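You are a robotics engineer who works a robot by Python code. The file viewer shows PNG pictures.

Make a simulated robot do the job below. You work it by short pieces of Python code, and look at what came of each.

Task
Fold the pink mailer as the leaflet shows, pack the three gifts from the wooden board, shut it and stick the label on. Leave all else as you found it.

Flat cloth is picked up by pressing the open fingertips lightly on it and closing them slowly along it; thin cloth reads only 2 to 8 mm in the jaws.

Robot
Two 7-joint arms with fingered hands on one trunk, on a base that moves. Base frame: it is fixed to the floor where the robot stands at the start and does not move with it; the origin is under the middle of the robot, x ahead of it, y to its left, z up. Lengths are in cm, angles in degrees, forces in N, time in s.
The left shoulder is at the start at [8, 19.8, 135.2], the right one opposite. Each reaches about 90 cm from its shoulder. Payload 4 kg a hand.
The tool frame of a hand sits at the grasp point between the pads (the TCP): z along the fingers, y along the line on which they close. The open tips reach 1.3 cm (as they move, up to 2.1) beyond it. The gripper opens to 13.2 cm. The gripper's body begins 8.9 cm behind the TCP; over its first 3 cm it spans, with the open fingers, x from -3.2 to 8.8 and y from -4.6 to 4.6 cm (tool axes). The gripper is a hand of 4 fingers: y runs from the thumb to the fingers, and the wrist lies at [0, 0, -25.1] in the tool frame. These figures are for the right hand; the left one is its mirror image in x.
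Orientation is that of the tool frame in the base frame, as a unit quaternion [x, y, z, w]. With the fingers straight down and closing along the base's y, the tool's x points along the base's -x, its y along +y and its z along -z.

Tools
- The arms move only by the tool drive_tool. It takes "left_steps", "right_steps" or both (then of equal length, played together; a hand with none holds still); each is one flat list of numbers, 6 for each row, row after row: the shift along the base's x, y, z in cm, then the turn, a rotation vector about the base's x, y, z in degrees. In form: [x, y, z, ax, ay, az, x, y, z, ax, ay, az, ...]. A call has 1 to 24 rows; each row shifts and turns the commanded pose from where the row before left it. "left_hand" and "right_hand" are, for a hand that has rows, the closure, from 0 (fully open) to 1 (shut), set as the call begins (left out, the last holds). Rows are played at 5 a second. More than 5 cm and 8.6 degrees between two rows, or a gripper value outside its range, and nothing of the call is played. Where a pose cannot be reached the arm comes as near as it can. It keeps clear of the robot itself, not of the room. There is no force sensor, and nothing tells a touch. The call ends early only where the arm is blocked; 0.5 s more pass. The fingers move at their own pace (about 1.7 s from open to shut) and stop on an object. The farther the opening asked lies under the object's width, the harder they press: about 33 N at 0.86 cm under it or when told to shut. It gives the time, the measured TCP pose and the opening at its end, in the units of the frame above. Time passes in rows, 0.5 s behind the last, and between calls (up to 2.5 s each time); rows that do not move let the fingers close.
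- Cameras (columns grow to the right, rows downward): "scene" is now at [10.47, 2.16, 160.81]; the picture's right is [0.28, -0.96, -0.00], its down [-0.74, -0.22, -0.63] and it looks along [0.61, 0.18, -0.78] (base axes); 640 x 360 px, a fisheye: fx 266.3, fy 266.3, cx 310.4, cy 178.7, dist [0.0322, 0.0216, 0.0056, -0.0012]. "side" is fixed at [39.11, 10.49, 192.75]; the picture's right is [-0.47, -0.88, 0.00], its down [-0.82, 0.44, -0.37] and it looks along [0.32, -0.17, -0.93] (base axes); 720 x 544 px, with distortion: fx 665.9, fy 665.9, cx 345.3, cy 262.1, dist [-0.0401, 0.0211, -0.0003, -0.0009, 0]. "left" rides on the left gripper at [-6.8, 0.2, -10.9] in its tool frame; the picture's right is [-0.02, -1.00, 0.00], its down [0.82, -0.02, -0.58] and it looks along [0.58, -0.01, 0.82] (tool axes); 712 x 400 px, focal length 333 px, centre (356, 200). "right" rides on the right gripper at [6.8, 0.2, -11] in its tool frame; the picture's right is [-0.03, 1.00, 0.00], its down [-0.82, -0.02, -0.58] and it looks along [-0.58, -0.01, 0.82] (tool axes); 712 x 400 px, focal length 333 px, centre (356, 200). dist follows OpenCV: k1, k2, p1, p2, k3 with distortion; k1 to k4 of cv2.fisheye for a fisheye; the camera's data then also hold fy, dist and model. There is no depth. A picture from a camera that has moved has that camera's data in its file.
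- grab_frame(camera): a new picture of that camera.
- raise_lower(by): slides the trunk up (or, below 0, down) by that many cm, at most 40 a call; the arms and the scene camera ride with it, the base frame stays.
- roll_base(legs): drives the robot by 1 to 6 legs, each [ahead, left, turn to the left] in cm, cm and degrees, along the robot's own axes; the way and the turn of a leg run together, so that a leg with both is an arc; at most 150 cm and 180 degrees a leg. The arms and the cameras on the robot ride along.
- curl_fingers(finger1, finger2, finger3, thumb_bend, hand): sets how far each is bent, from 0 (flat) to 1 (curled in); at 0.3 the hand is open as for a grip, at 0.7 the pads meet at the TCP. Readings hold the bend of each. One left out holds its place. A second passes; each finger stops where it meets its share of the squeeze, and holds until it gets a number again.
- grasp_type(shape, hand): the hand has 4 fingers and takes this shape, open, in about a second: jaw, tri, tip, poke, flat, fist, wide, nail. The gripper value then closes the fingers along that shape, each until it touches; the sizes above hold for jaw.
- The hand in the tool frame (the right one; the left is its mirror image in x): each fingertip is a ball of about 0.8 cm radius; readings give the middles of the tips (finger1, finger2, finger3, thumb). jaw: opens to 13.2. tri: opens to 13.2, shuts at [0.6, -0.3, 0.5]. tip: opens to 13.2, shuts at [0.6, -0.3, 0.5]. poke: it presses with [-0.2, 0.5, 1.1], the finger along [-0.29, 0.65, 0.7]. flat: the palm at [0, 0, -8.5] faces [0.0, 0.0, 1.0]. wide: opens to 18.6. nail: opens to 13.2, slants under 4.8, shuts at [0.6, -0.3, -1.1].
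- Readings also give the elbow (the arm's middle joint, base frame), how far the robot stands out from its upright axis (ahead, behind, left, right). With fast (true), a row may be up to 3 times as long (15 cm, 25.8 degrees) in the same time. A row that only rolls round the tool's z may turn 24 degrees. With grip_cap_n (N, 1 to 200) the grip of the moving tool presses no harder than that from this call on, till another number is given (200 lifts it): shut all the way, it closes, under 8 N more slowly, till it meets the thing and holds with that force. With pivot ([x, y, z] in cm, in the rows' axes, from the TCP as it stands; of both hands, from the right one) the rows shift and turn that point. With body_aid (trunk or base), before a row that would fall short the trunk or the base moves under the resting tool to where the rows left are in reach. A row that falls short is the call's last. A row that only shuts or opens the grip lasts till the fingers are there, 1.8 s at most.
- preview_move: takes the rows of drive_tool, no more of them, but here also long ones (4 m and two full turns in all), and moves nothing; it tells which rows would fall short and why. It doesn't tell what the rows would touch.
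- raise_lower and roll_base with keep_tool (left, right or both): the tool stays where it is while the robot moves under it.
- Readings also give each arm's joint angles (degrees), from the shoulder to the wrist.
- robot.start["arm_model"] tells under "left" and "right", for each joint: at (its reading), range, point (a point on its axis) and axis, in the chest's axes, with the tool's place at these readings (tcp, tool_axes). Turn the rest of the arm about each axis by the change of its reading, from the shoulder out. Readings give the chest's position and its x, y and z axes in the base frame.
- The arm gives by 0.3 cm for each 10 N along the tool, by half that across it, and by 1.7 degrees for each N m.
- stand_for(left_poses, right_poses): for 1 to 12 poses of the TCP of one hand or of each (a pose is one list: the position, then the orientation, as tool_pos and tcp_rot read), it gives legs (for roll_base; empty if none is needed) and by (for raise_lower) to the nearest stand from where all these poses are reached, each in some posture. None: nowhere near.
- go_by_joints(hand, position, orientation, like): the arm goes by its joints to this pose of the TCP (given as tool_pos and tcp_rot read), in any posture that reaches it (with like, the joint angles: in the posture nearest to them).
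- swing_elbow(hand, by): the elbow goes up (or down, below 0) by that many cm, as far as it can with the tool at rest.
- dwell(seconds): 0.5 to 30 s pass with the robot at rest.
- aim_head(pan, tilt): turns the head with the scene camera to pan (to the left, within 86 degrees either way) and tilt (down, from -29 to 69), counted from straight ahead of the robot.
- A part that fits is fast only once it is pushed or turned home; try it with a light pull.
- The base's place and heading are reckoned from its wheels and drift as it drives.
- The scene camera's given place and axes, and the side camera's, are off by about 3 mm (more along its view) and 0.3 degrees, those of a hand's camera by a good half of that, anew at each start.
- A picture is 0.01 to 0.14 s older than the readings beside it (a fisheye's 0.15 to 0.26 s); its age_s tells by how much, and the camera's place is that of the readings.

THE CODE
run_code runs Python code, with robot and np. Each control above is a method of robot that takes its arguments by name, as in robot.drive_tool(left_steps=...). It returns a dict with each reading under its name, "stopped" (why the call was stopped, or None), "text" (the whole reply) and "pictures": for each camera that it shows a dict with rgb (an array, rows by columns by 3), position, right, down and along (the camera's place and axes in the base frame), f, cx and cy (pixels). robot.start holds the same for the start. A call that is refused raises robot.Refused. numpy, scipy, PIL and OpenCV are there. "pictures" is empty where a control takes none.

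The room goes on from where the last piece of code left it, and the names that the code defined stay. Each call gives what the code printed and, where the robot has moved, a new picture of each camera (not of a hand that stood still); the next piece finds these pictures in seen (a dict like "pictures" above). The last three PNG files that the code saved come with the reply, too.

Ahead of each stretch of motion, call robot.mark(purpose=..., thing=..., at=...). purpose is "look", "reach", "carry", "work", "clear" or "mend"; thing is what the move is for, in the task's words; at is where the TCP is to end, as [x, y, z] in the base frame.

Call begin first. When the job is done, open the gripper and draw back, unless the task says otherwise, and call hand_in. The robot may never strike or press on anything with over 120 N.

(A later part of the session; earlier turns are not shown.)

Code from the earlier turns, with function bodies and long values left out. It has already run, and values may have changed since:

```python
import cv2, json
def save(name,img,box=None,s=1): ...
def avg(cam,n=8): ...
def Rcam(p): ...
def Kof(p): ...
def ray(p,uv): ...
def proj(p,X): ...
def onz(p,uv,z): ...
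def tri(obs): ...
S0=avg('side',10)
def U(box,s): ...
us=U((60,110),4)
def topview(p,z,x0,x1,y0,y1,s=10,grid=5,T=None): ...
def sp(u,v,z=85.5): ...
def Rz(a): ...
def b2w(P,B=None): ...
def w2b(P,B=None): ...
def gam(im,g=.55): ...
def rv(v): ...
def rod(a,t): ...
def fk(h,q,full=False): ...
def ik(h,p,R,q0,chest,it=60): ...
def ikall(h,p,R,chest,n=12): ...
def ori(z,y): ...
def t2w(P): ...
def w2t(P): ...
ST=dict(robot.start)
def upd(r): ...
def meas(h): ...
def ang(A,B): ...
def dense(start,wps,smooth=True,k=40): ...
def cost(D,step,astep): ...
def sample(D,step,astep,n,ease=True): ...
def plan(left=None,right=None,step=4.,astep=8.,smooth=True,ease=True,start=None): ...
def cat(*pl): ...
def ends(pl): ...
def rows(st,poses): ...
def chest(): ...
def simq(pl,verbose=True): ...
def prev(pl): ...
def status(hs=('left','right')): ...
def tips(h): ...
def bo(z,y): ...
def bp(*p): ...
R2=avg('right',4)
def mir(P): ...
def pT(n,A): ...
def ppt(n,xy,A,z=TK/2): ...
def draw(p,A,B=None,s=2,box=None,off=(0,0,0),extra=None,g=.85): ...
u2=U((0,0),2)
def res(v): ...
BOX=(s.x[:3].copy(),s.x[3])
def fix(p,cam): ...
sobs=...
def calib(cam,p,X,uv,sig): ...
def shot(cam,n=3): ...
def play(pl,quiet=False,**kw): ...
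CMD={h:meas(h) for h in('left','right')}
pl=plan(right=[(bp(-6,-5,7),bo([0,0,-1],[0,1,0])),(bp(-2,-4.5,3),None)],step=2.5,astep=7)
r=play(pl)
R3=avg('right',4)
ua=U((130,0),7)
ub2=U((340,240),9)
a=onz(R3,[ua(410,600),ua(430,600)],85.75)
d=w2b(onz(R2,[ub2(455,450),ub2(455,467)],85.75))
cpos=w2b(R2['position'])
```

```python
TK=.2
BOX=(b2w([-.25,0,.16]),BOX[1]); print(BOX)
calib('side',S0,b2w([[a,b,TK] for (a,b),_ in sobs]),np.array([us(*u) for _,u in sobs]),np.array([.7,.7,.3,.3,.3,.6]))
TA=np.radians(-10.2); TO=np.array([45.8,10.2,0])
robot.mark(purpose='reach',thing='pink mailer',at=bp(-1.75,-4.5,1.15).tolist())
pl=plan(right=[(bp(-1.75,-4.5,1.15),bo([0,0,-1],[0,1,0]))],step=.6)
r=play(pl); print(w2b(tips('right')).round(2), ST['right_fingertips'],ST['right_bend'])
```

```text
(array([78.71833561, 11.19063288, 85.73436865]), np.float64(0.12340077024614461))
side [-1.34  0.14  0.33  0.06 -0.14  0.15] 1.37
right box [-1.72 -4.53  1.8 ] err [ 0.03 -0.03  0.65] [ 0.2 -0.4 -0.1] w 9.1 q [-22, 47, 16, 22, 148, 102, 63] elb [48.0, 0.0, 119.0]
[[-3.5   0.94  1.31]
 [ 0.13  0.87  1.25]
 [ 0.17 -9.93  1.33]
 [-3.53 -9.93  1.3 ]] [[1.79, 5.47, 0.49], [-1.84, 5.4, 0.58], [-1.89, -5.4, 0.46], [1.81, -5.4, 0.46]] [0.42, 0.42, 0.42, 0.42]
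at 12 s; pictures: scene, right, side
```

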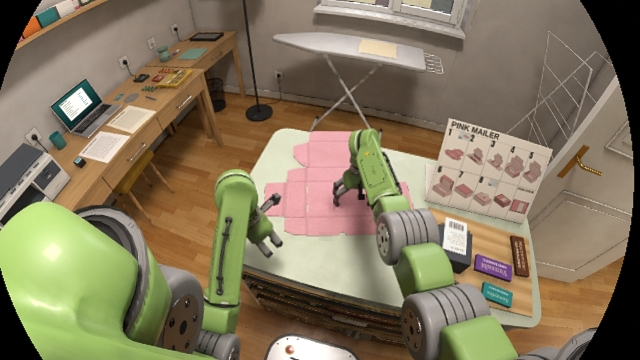

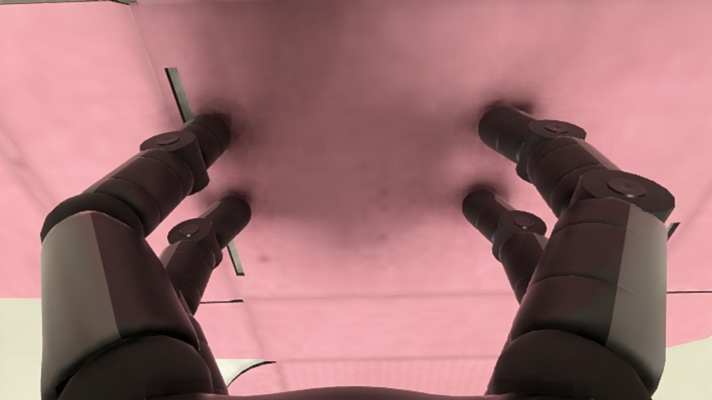

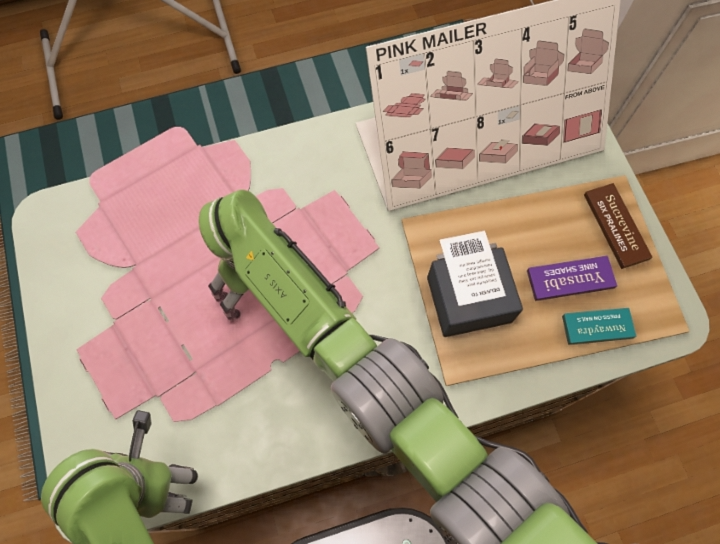

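```python
BN=(t2w([18.5,13,0])+[0,0,BOX[0][2]],TA)
hp=w2b(CMD['right'][0]); hp[2]=1.52; hR=Rz(-BOX[1])@CMD['right'][1]
p1=(b2w(hp),CMD['right'][1]); p2=(b2w(hp,BN),Rz(BN[1])@hR)
robot.mark(purpose='carry',thing='pink mailer',at=p2[0].tolist())
pl=plan(right=[p1,p2],step=1.6,astep=4,smooth=False); simq(pl)
r=play(pl); BOX=BN; status(['right']); print(w2b(tips('right')).round(2))
S=shot('side'); R4=shot('right')
save('a.png',draw(S,{},s=3,box=(40,170,420,520))); save('b.png',draw(R4,{}))
```

```text
right n 12 ikerr 0.01 end [-36.   9.  43.  47. 137. 124.  83.] min [-36.   9.  15.  22. 137. 102.  63.] max [-22.  47.  43.  47. 148. 124.  83.]
right box [-13.94   6.13   1.91] err [ 0.33 -0.08  0.39] [-0.1 -0.4 -0.2] w 9.22 q [-36, 9, 43, 49, 136, 125, 82] elb [36.0, 2.0, 110.0]
right box [-1.41 -4.48  1.91] err [0.34 0.02 0.39] [ 0.  -0.5 -0.2] w 9.22 q [-36, 9, 43, 49, 136, 125, 82] elb [36.0, 2.0, 110.0]
[[-3.17  1.    1.41]
 [ 0.46  0.91  1.34]
 [ 0.3  -9.78  1.44]
 [-3.24 -9.87  1.43]]
at 15 s; pictures: scene, right, side, a.png, b.png
```

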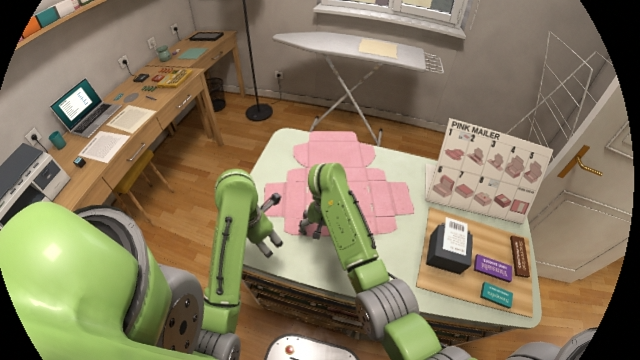

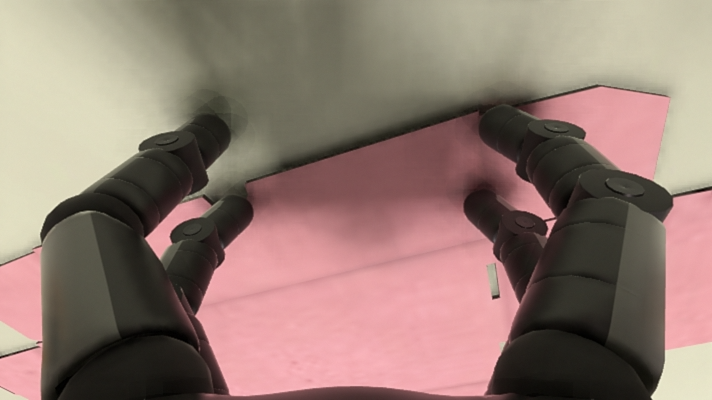

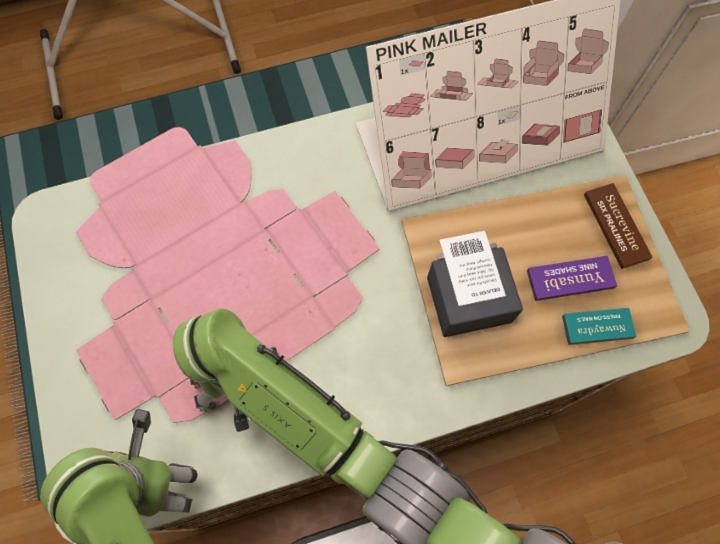

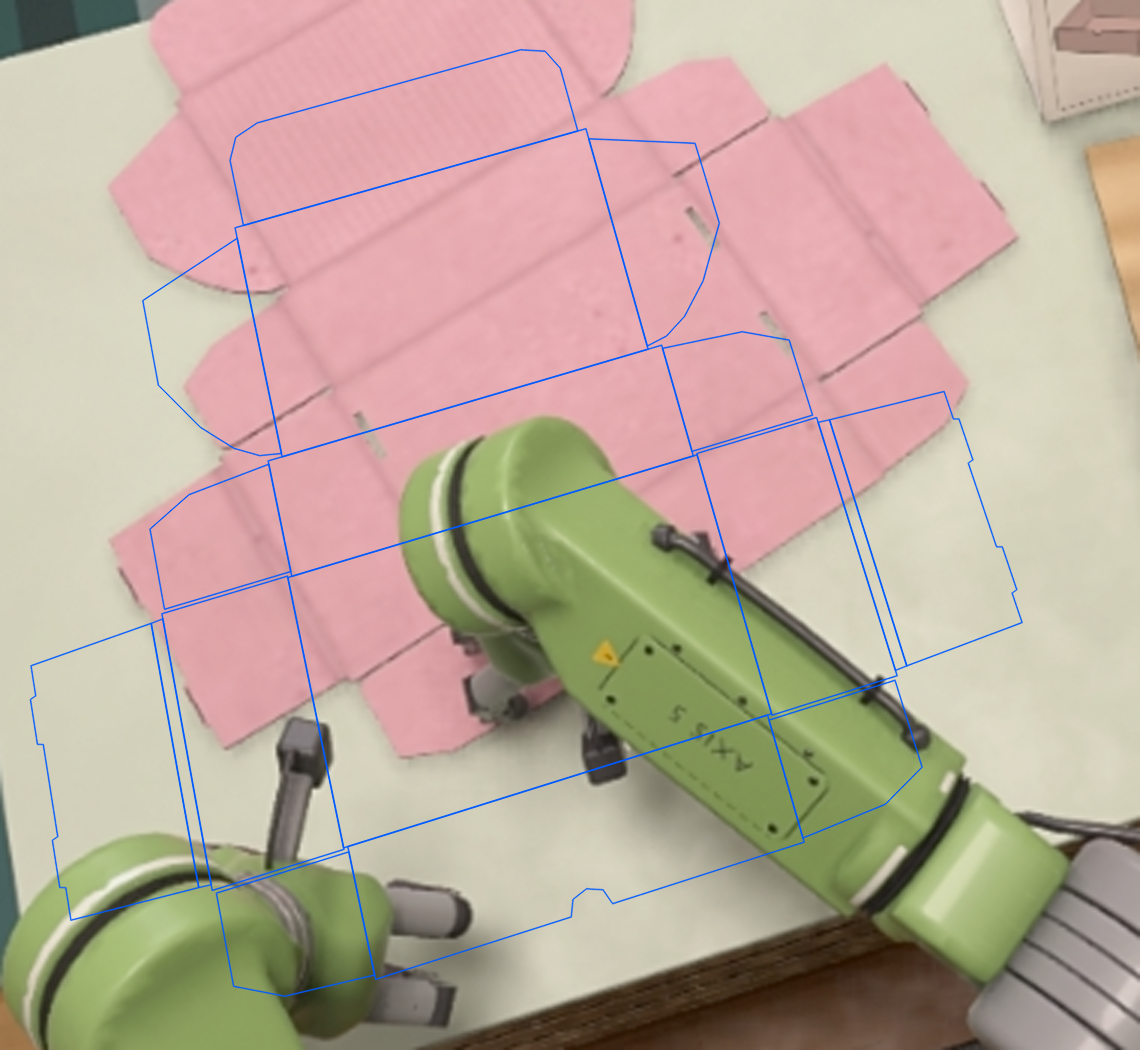

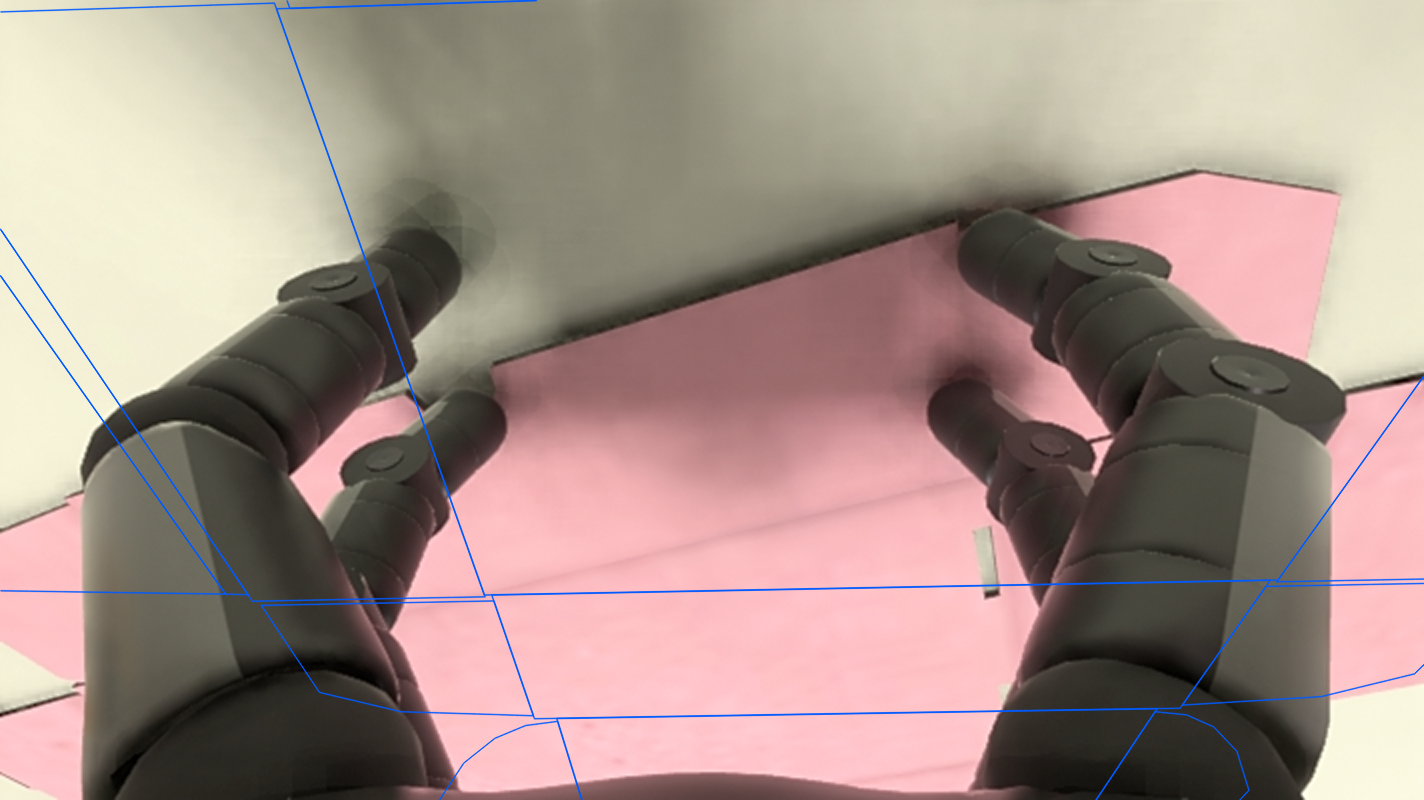

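```python
BOX=(np.array([78.72,11.19,85.73]),0.1234)
tgt=bp(-.6,-5,1.6)
robot.mark(purpose='mend',thing='pink mailer',at=tgt.tolist())
c=w2b(CMD['right'][0])
pl=plan(right=[(bp(c[0]+.6,c[1]-.3,3.2),None),(bp(-2,-4.3,3.2),bo([0,0,-1],[0,1,0])),(bp(-.6,-5,2.3),None),(tgt,None)],step=2.2,astep=5); simq(pl); prev(pl)
r=play(pl); print(w2b(tips('right')).round(2))
S=shot('side'); R4=shot('right')
save('a.png',draw(S,{},s=3,box=(40,110,420,460))); save('b.png',draw(R4,{}))
```

```text
right n 11 ikerr 0.01 end [-21.  57.   5.  19. 151.  97.  64.] min [-35.   9.   5.  19. 135.  97.  61.] max [-21.  57.  44.  48. 151. 126.  81.]
every row is in reach
right fingertips at the last pose, as now bent (base frame): [[76.2, 11.1, 86.9], [79.8, 11.5, 86.9], [81.1, 0.9, 86.9], [77.5, 0.4, 86.9]]
right box [-0.7  -5.11  1.98] err [-0.1  -0.11  0.38] [ 0.1 -0.1 -0.2] w 9.22 q [-21, 53, 9, 22, 149, 100, 63] elb [49.0, 0.0, 120.0]
[[ -2.52   0.41   1.48]
 [  1.13   0.46   1.53]
 [  1.18 -10.48   1.45]
 [ -2.53 -10.51   1.51]]
at 18 s; pictures: scene, right, side, a.png, b.png
```

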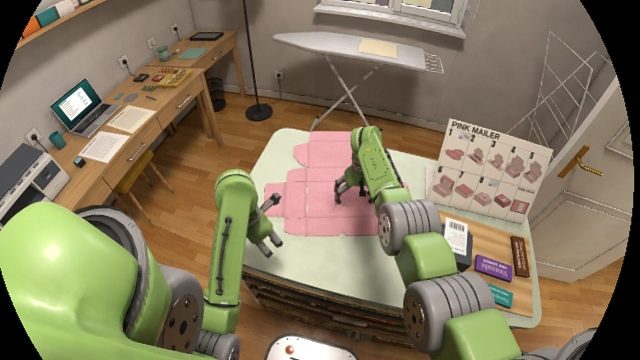

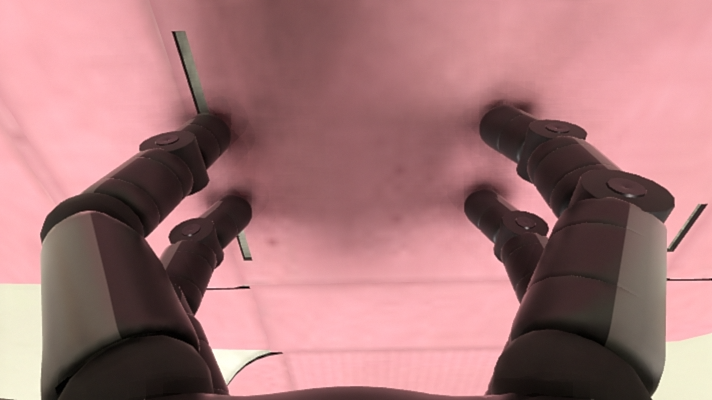

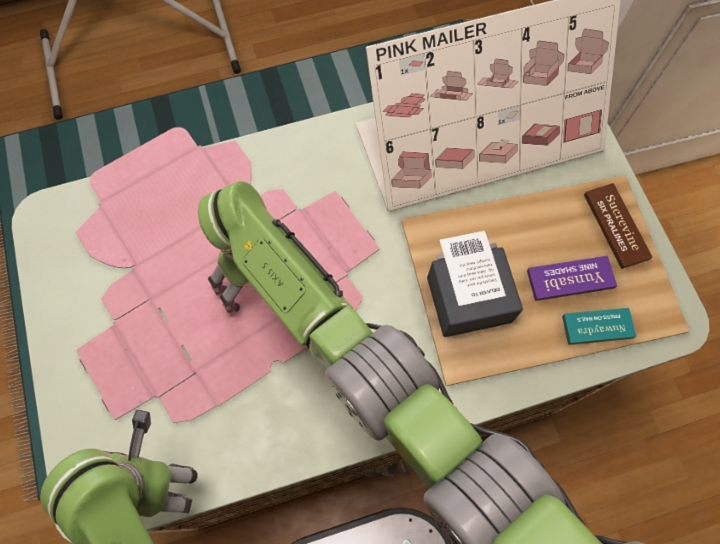

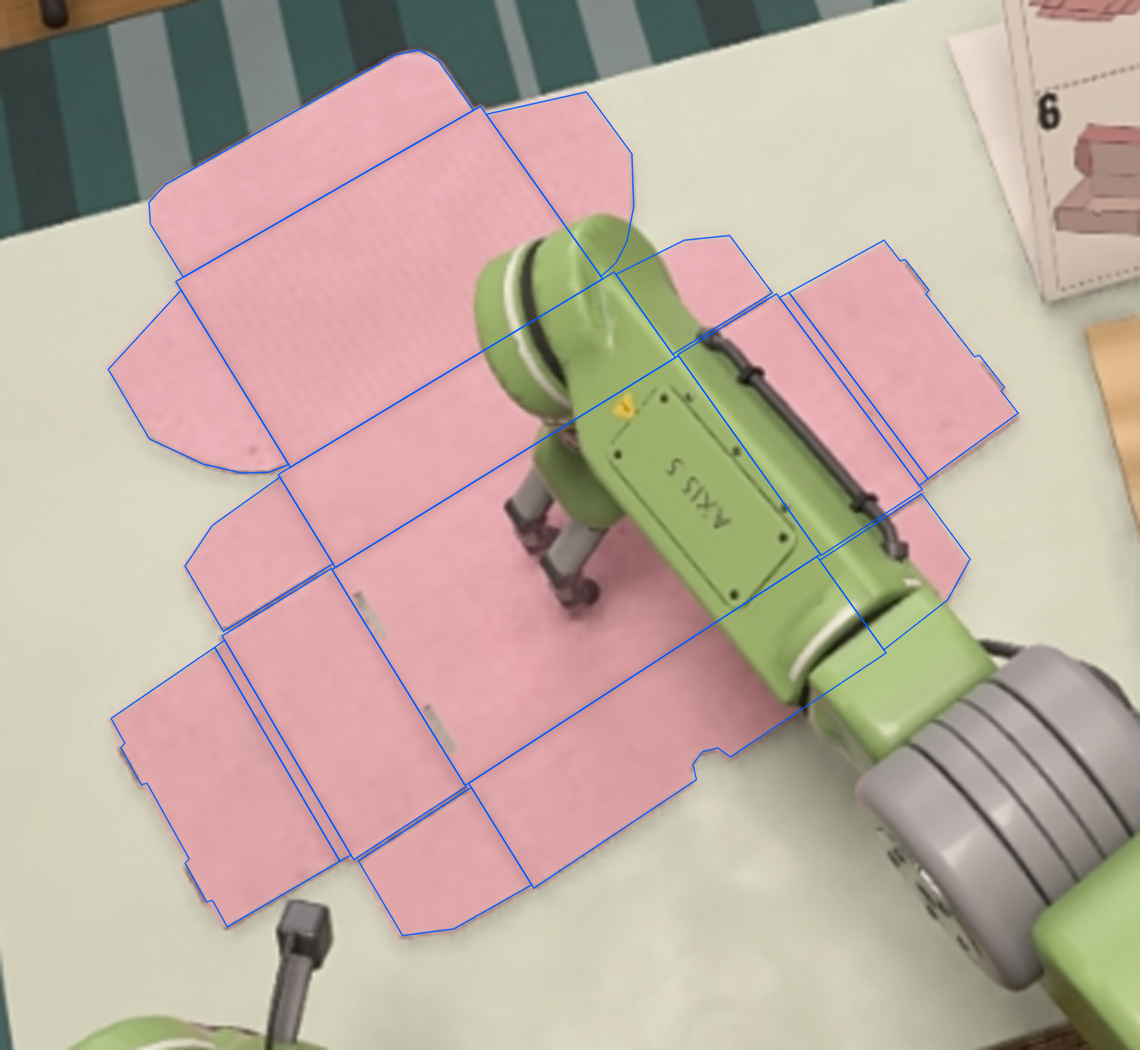

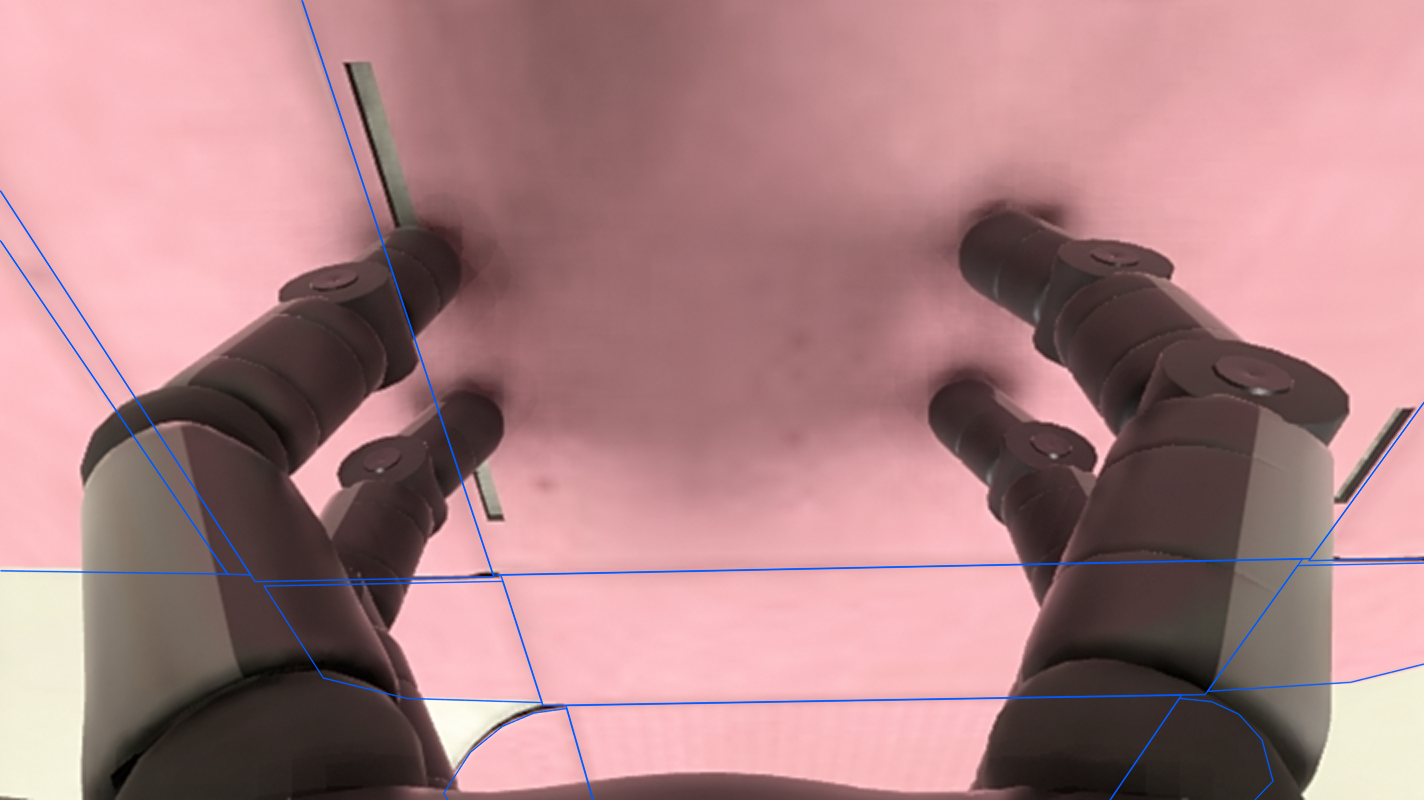

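```python
def toolcam(p,h):
    P_,R_=meas(h); q=dict(p); q['position']=(p['position']-P_)@R_
    for k in('right','down','along'): q[k]=p[k]@R_
    return q
L3=avg('left',5); Lt=toolcam(L3,'left'); Rt=toolcam(R4,'right'); print(Lt['position'],Rt['position'])
def onx(p,uv,x):
    d=ray(p,uv); t=(x-p['position'][0])/d[:,0]; return p['position']+d*t[:,None]
def sideview(p,x,s=60,y=(-9,9),z=(-9,2.5)):
    ys=np.arange(y[0],y[1],1/s); zs=np.arange(z[0],z[1],1/s); Y,Z=np.meshgrid(ys,zs)
    uv=proj(p,np.c_[np.full(Y.size,x),Y.ravel(),Z.ravel()]).reshape(Y.shape+(2,)).astype(np.float32)
    im=gam(cv2.remap(p['rgb'],uv[...,0],uv[...,1],cv2.INTER_CUBIC),.6); o=im.copy()
    for v in range(int(y[0]),int(y[1])+1):
        c=int((v-y[0])*s); cv2.line(o,(c,0),(c,im.shape[0]),(0,0,255),1); cv2.putText(im,str(v),(c+2,14),0,.5,(0,0,200),1)
    for v in range(int(z[0]),int(z[1])+1):
        c=int((v-z[0])*s); cv2.line(o,(0,c),(im.shape[1],c),(0,0,255),1); cv2.putText(im,str(v),(2,c-2),0,.5,(0,0,200),1)
    return cv2.addWeighted(im,.7,o,.3,0)
save('a.png',sideview(Lt,1.8,s=80,z=(-7,2)))
save('b.png',sideview(Rt,-1.8,s=80,z=(-7,2.5)))
ul=U((0,0),2)
print('nail near fingers joints',onx(Lt,ul(113,381),-2.9).round(2),onx(Lt,ul(380,266),-2.75).round(2),onx(Lt,ul(1039,272),-2.75).round(2))
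print('nail far',onx(Lt,ul(437,463),.85).round(2),onx(Lt,ul(970,470),.85).round(2))
print('jaw',onx(Rt,ul(1253,375),2.9).round(2),onx(Rt,ul(1114,256),2.75).round(2),onx(Rt,ul(1047,444),-.85).round(2),onx(Rt,ul(380,459),-.85).round(2))
print(ST['left_fingertips'])
```

```text
[ -6.81743237   0.16583691 -11.05675875] [  6.80867364   0.2504954  -10.85398615]
nail near fingers joints [[-2.9   6.2  -5.36]] [[-2.75  4.85 -2.08]] [[-2.75 -4.85 -1.77]]
nail far [[ 0.85  4.75 -2.23]] [[ 0.85 -4.58 -2.15]]
jaw [[ 2.9   5.73 -5.09]] [[ 2.75  6.   -1.7 ]] [[-0.85  6.01 -1.61]] [[-0.85 -5.95 -1.68]]
[[-1.76, 2.64, -1.08], [1.75, 2.65, -1.06], [1.82, -2.56, -1.1], [-1.8, -2.7, -1.14]]
at 18 s; pictures: a.png, b.png
```

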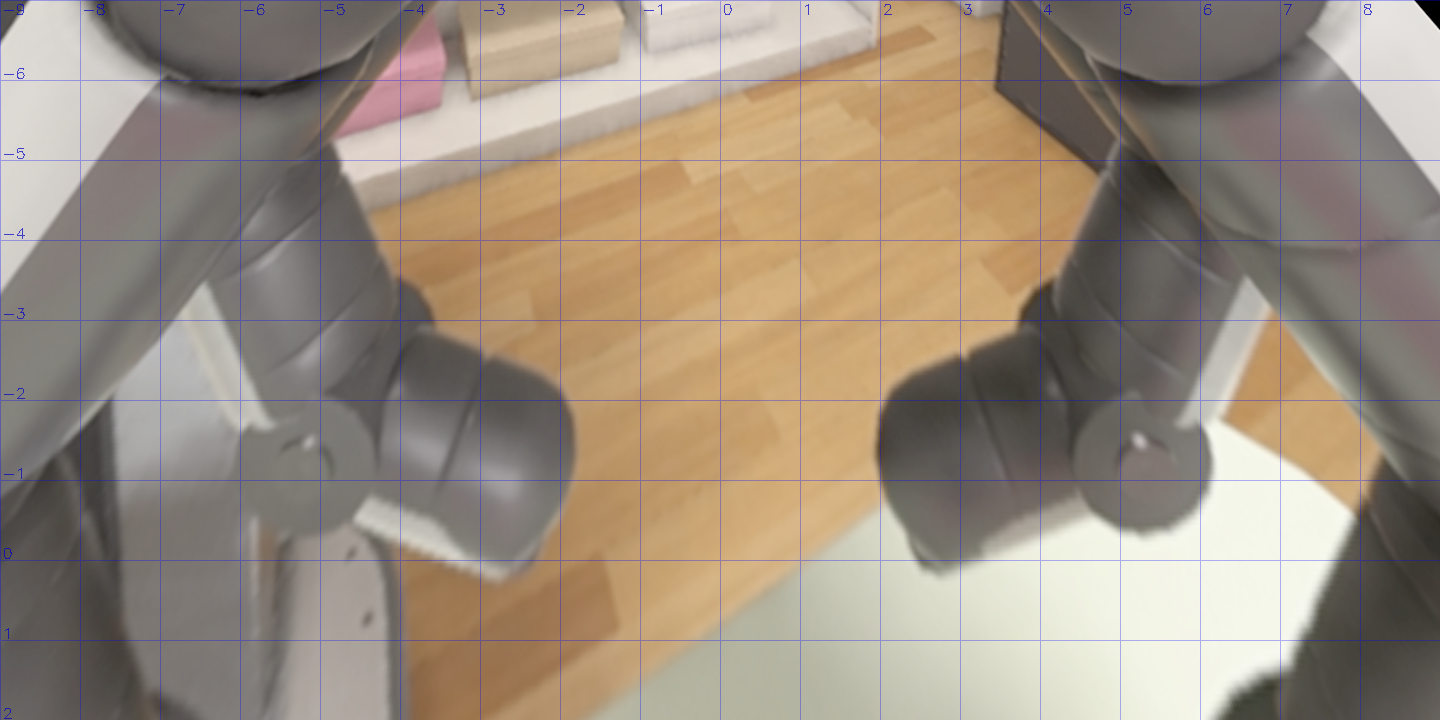

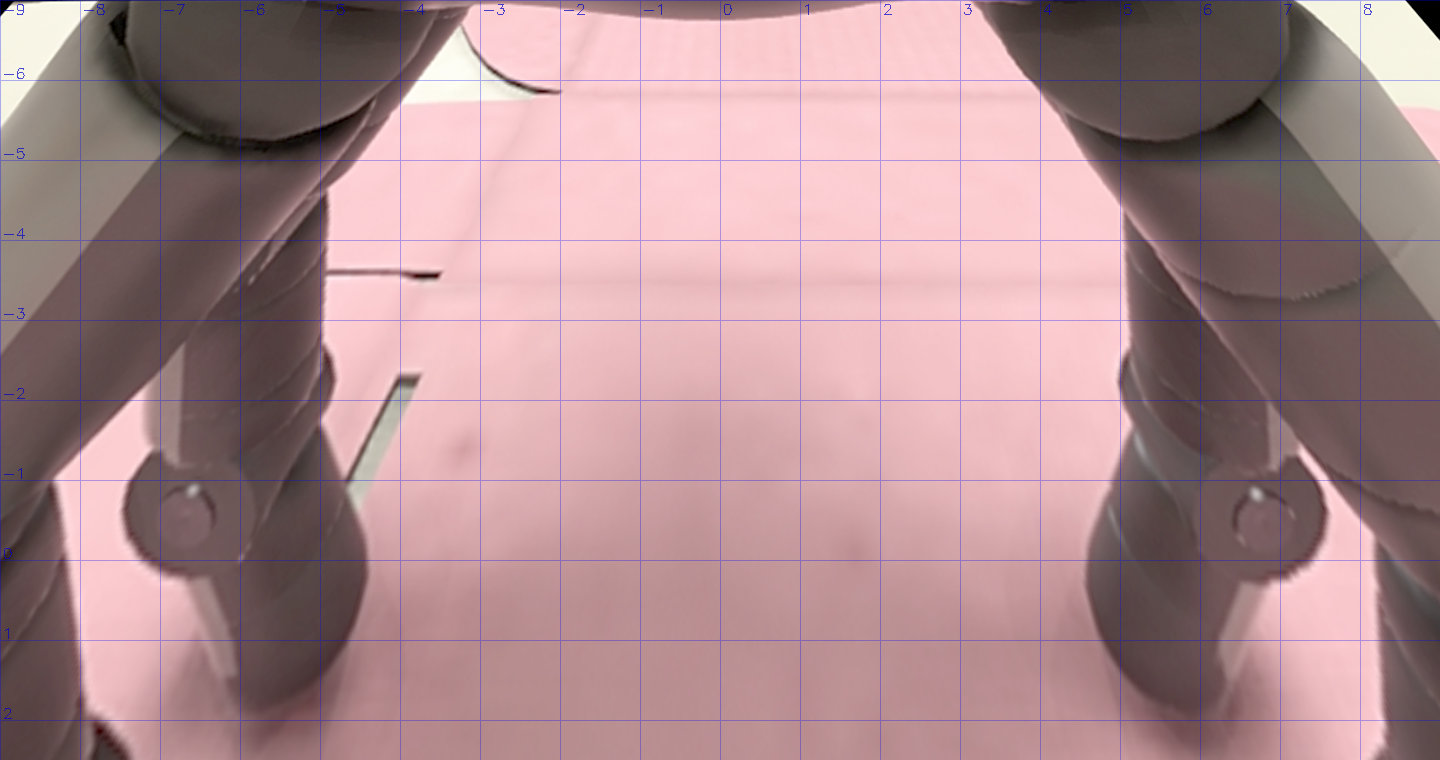

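```python
BOX=(np.array([78.62,11.15,86.0]),0.1234)
calib('side',S0,b2w([[a,b,TK] for (a,b),_ in sobs]),np.array([us(*u) for _,u in sobs]),np.array([.7,.7,.5,.3,.3,.6]))
def at(pt_box,Rb,off):
    R=Rz(BOX[1])@Rb; return (b2w(pt_box)-R@np.array(off,float),R)
NT=np.array([1.8,-2.35,.05])
RF=rv([-6,0,0])@rv([0,-10,0])@ori([0,0,-1],[1,0,0])
print(RF.round(2))
w=at([-16.0,9,1.3],RF,NT)
robot.mark(purpose='reach',thing='pink mailer front wall',at=w[0].tolist())
pl=plan(left=[at([-17.5,12,4],RF,NT),w],step=2.5,astep=6); simq(pl); prev(pl)
r=play(pl); status(['right'])
L=shot('left'); save('a.png',draw(L,{},extra=[meas('left')[0]+meas('left')[1]@NT]))
```

```text
side [-1.38  0.1   0.65  0.06 -0.1   0.15] 1.38
[[ 0.    0.98  0.17]
 [ 0.99  0.02 -0.1 ]
 [-0.1   0.17 -0.98]]
left n 11 ikerr 0.02 end [ -14.  -15.   41.   85.   43. -123.   75.] min [ -14.  -45.   41.   85.   43. -145.   75.] max [   6.  -15.   68.   97.   59. -123.  112.]
every row is in reach
left fingertips at the last pose, as now bent (base frame): [[66.8, 15.3, 89.7], [66.3, 18.8, 89.3], [61.3, 18.1, 88.4], [61.6, 14.5, 88.8]]
left box [-13.34   7.17   2.01] err [ 0.36 -0.09  0.07] [-0.1  0.2 -0.1] w 3.57 q [-14, -16, 44, 83, 42, -123, 74] elb [33.0, 31.0, 106.0]
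right box [-0.6  -5.05  1.73] err [-0.1  -0.08  0.4 ] [ 0.1 -0.1 -0.2] w 9.23 q [-21, 53, 9, 22, 149, 100, 63] elb [49.0, 0.0, 120.0]
at 20 s; pictures: scene, left, side, a.png
```

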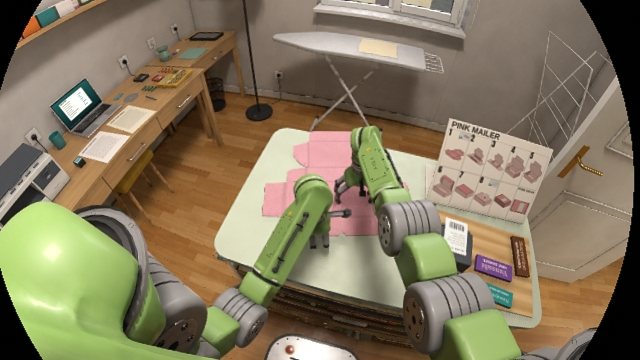

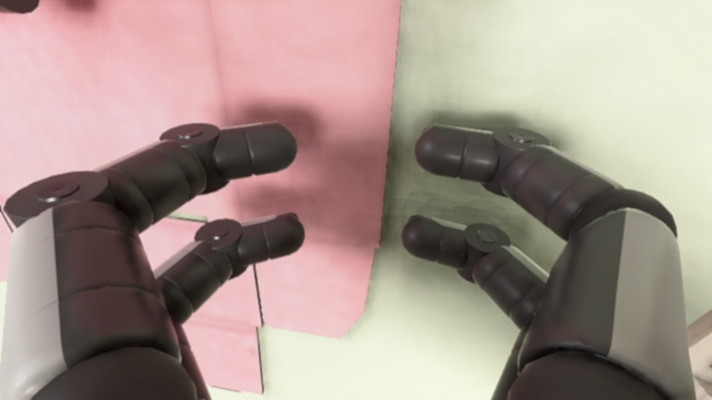

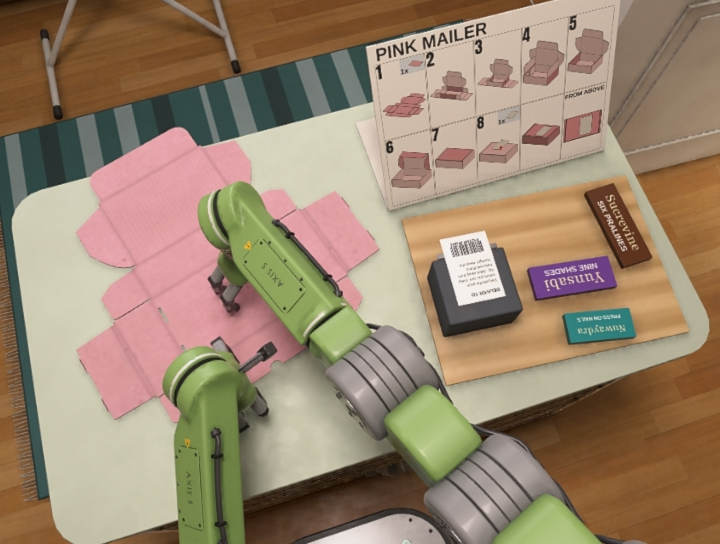

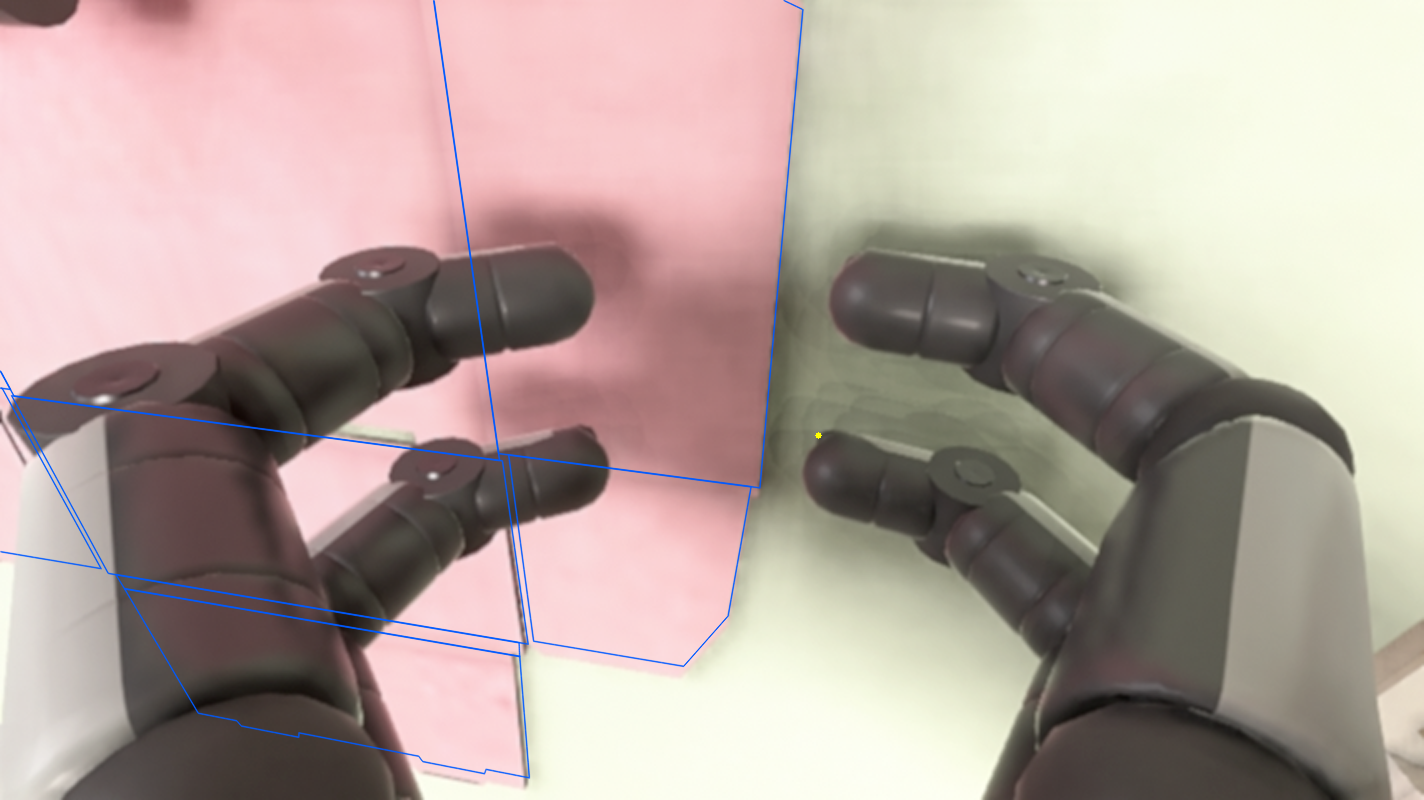

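```python
def nail(h='left',off=None):
    p,R=meas(h); return w2b(p+R@(NT if off is None else np.array(off)))
w=at([-15.9,9,0.0],RF,NT)
robot.mark(purpose='reach',thing='pink mailer front wall',at=w[0].tolist())
r=play(plan(left=[w],step=.45)); print(nail().round(2),ST['left_fingertips'])
L=shot('left'); save('a.png',draw(L,{},s=4,box=(250,60,560,300),extra=[b2w(nail())],g=.7))
```

```text
left box [-13.3    6.98   0.56] err [ 0.29 -0.28 -0.08] [-0.1  0.1 -0.1] w 3.57 q [-14, -15, 41, 83, 41, -120, 72] elb [32.0, 31.0, 105.0]
[-15.61   8.73  -0.08] [[-1.76, 2.64, -1.08], [1.75, 2.65, -1.06], [1.82, -2.56, -1.1], [-1.8, -2.7, -1.14]]
at 22 s; pictures: scene, left, side, a.png
```

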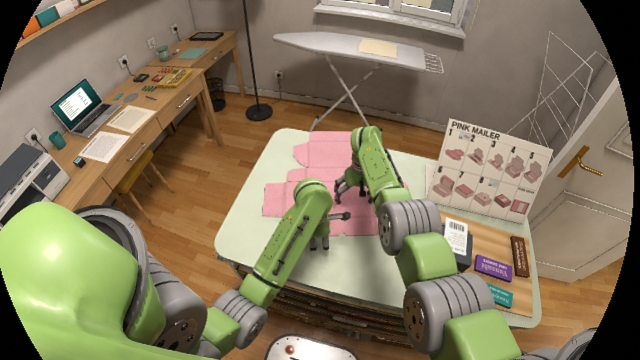

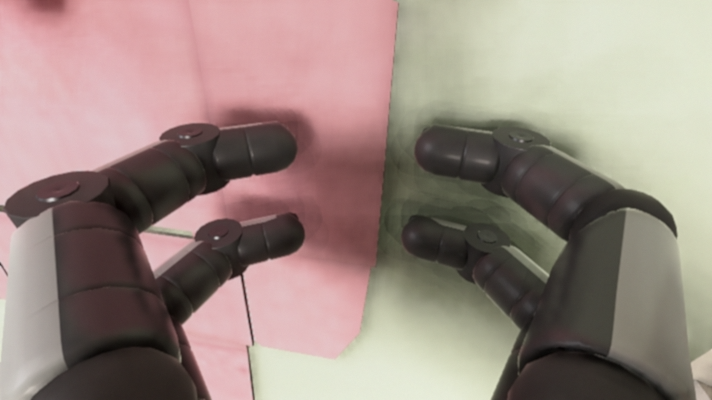

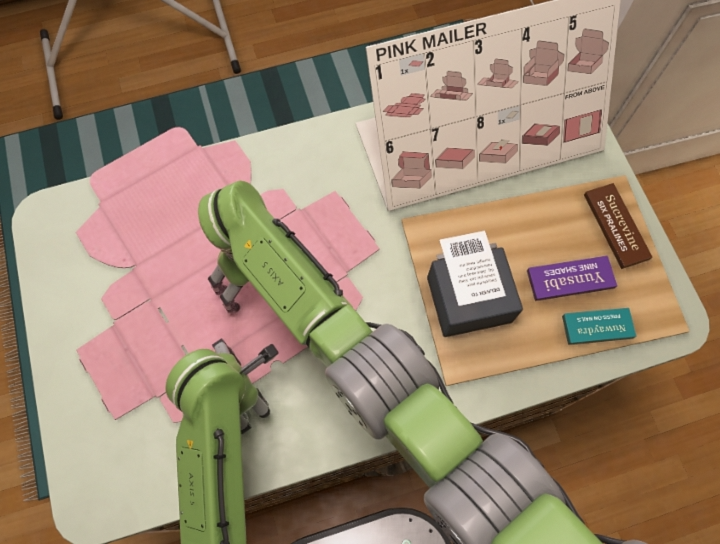

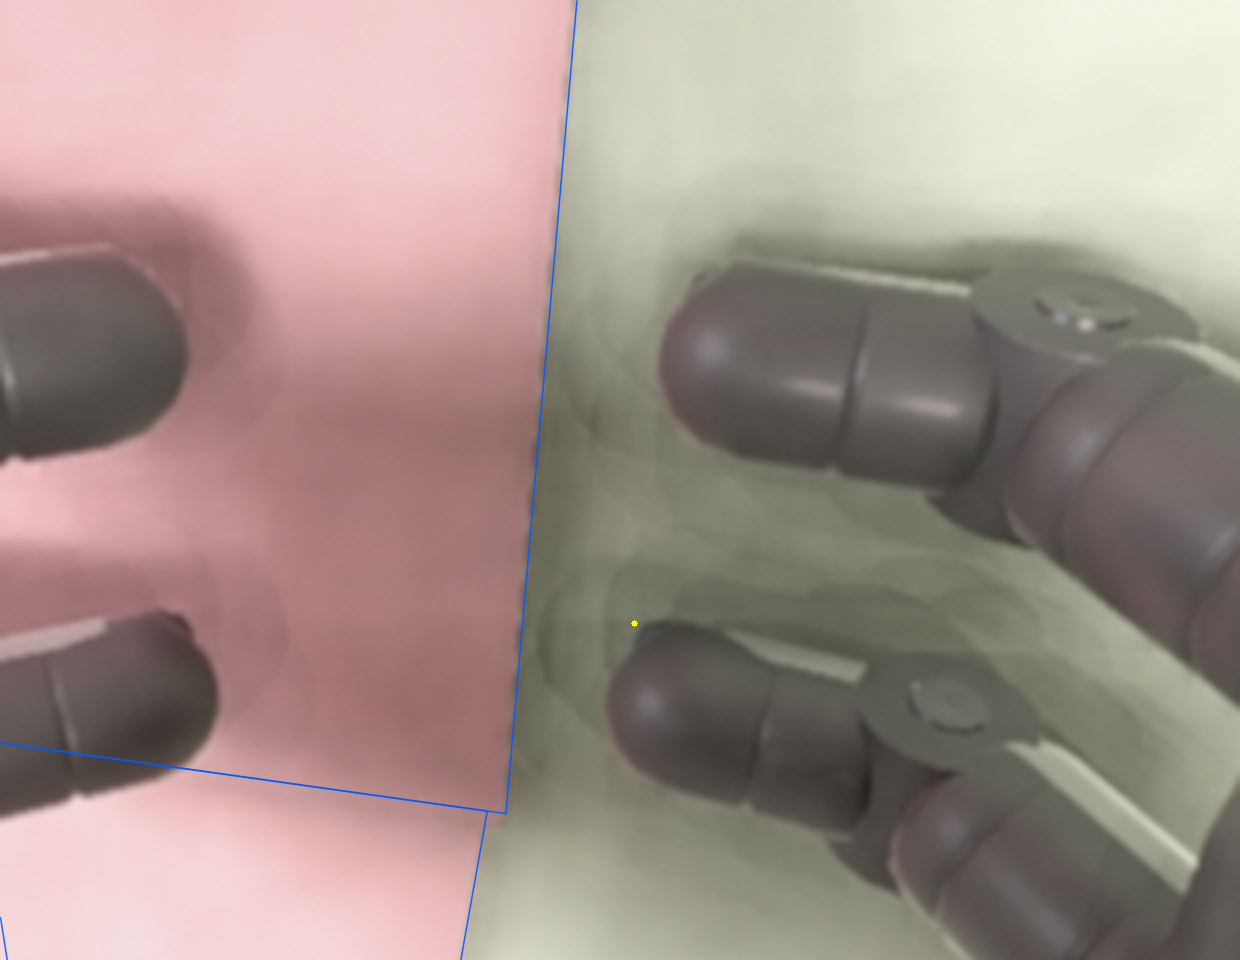

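```python
w=at([-15.8,9,-.42],RF,NT)
r=play(plan(left=[w],step=.25)); print(nail().round(2),ST['left_fingertips'])
L=shot('left'); save('a.png',draw(L,{},s=4,box=(250,60,560,300),extra=[b2w(nail())],g=.7))
```

```text
left box [-13.47   7.18   0.47] err [ 0.03 -0.08  0.25] [-0.1  0.2 -0.1] w 3.57 q [-14, -15, 41, 82, 40, -119, 72] elb [32.0, 31.0, 105.0]
[-15.77   8.93  -0.17] [[-1.76, 2.64, -1.08], [1.75, 2.65, -1.06], [1.82, -2.56, -1.1], [-1.8, -2.7, -1.14]]
at 23 s; pictures: scene, left, side, a.png
```

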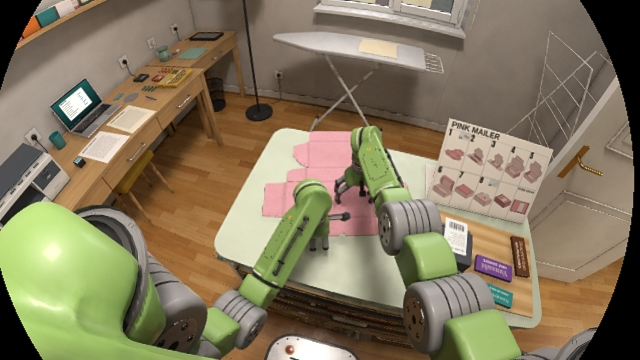

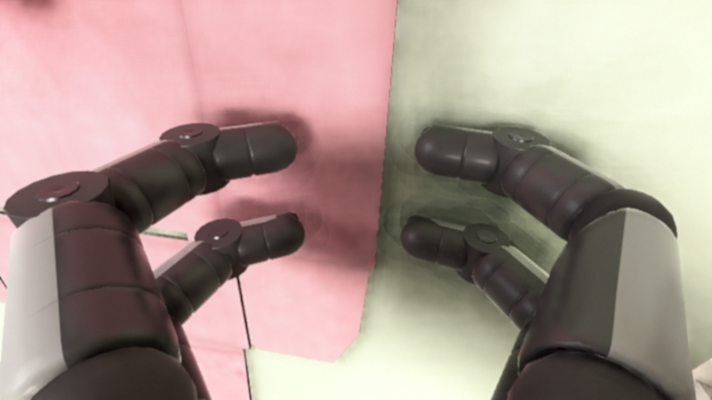

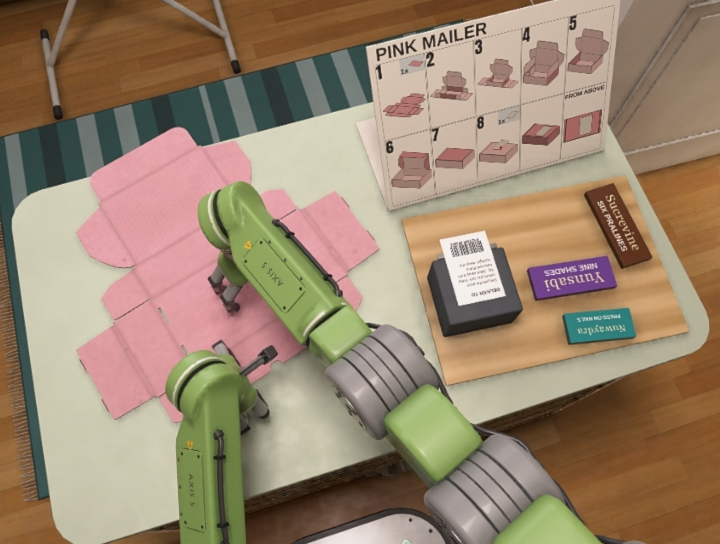

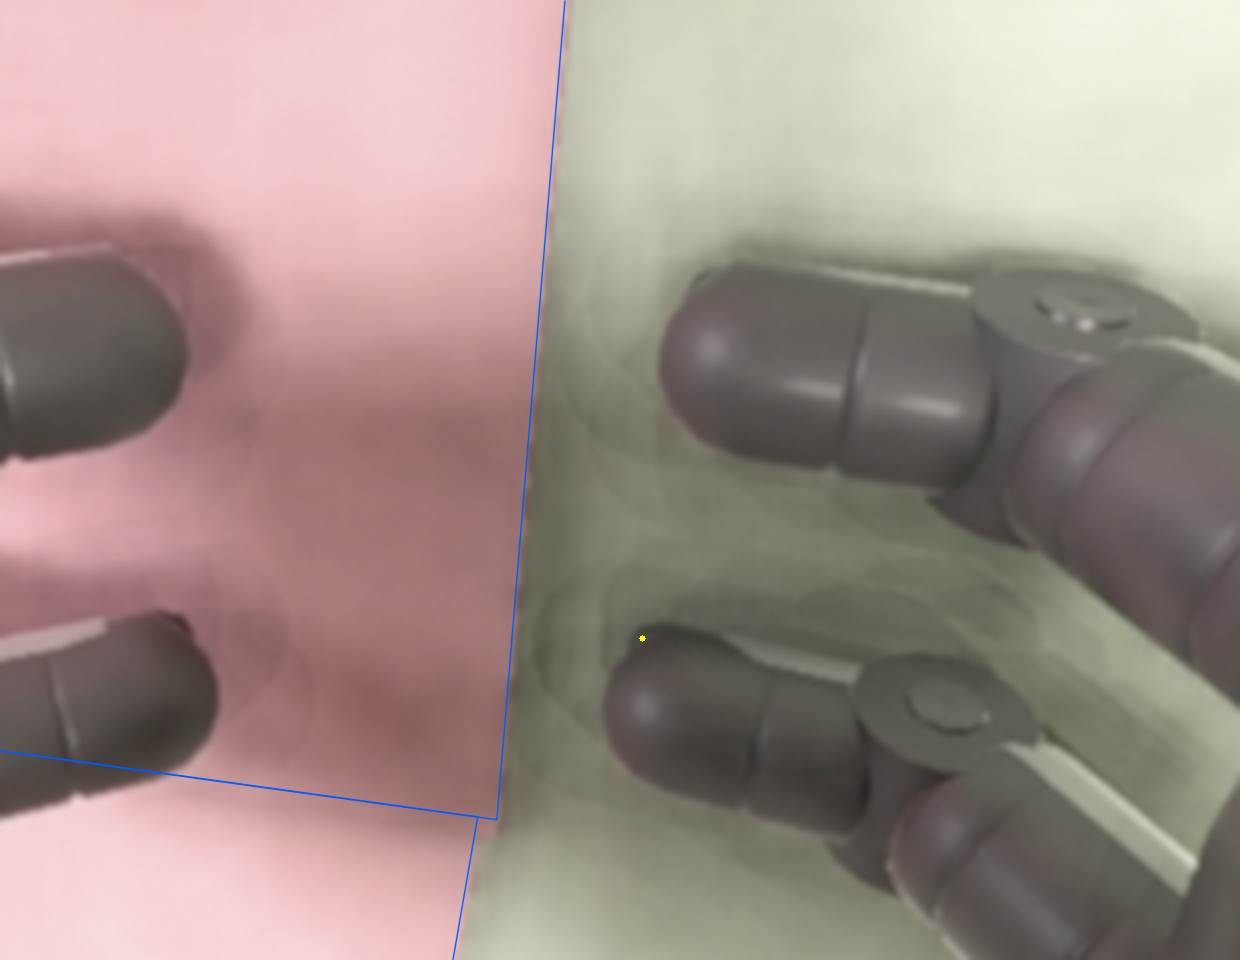

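```python
w=at([-13.85,9,-.36],RF,NT)
robot.mark(purpose='work',thing='pink mailer front wall',at=w[0].tolist())
r=play(plan(left=[w],step=.4)); print(nail().round(2),ST['left_fingertips']); status(['right'])
L=shot('left'); save('a.png',draw(L,{},s=4,box=(250,60,560,300),extra=[b2w(nail())],g=.7))
save('b.png',draw(shot('right'),{}))
```

```text
left box [-11.62   7.3    0.46] err [-0.08  0.04  0.18] [ 0.1  0.5 -0.2] w 3.82 q [-12, -12, 40, 79, 41, -119, 70] elb [34.0, 30.0, 105.0]
[-13.93   9.05  -0.16] [[-1.76, 2.64, -1.08], [1.75, 2.65, -1.06], [1.79, -2.75, -1.08], [-1.8, -2.7, -1.14]]
right box [-0.63 -5.12  1.71] err [-0.13 -0.15  0.38] [ 0.2 -0.2 -0.3] w 9.21 q [-21, 53, 10, 20, 150, 100, 64] elb [49.0, 0.0, 120.0]
at 25 s; pictures: scene, left, side, a.png, b.png
```

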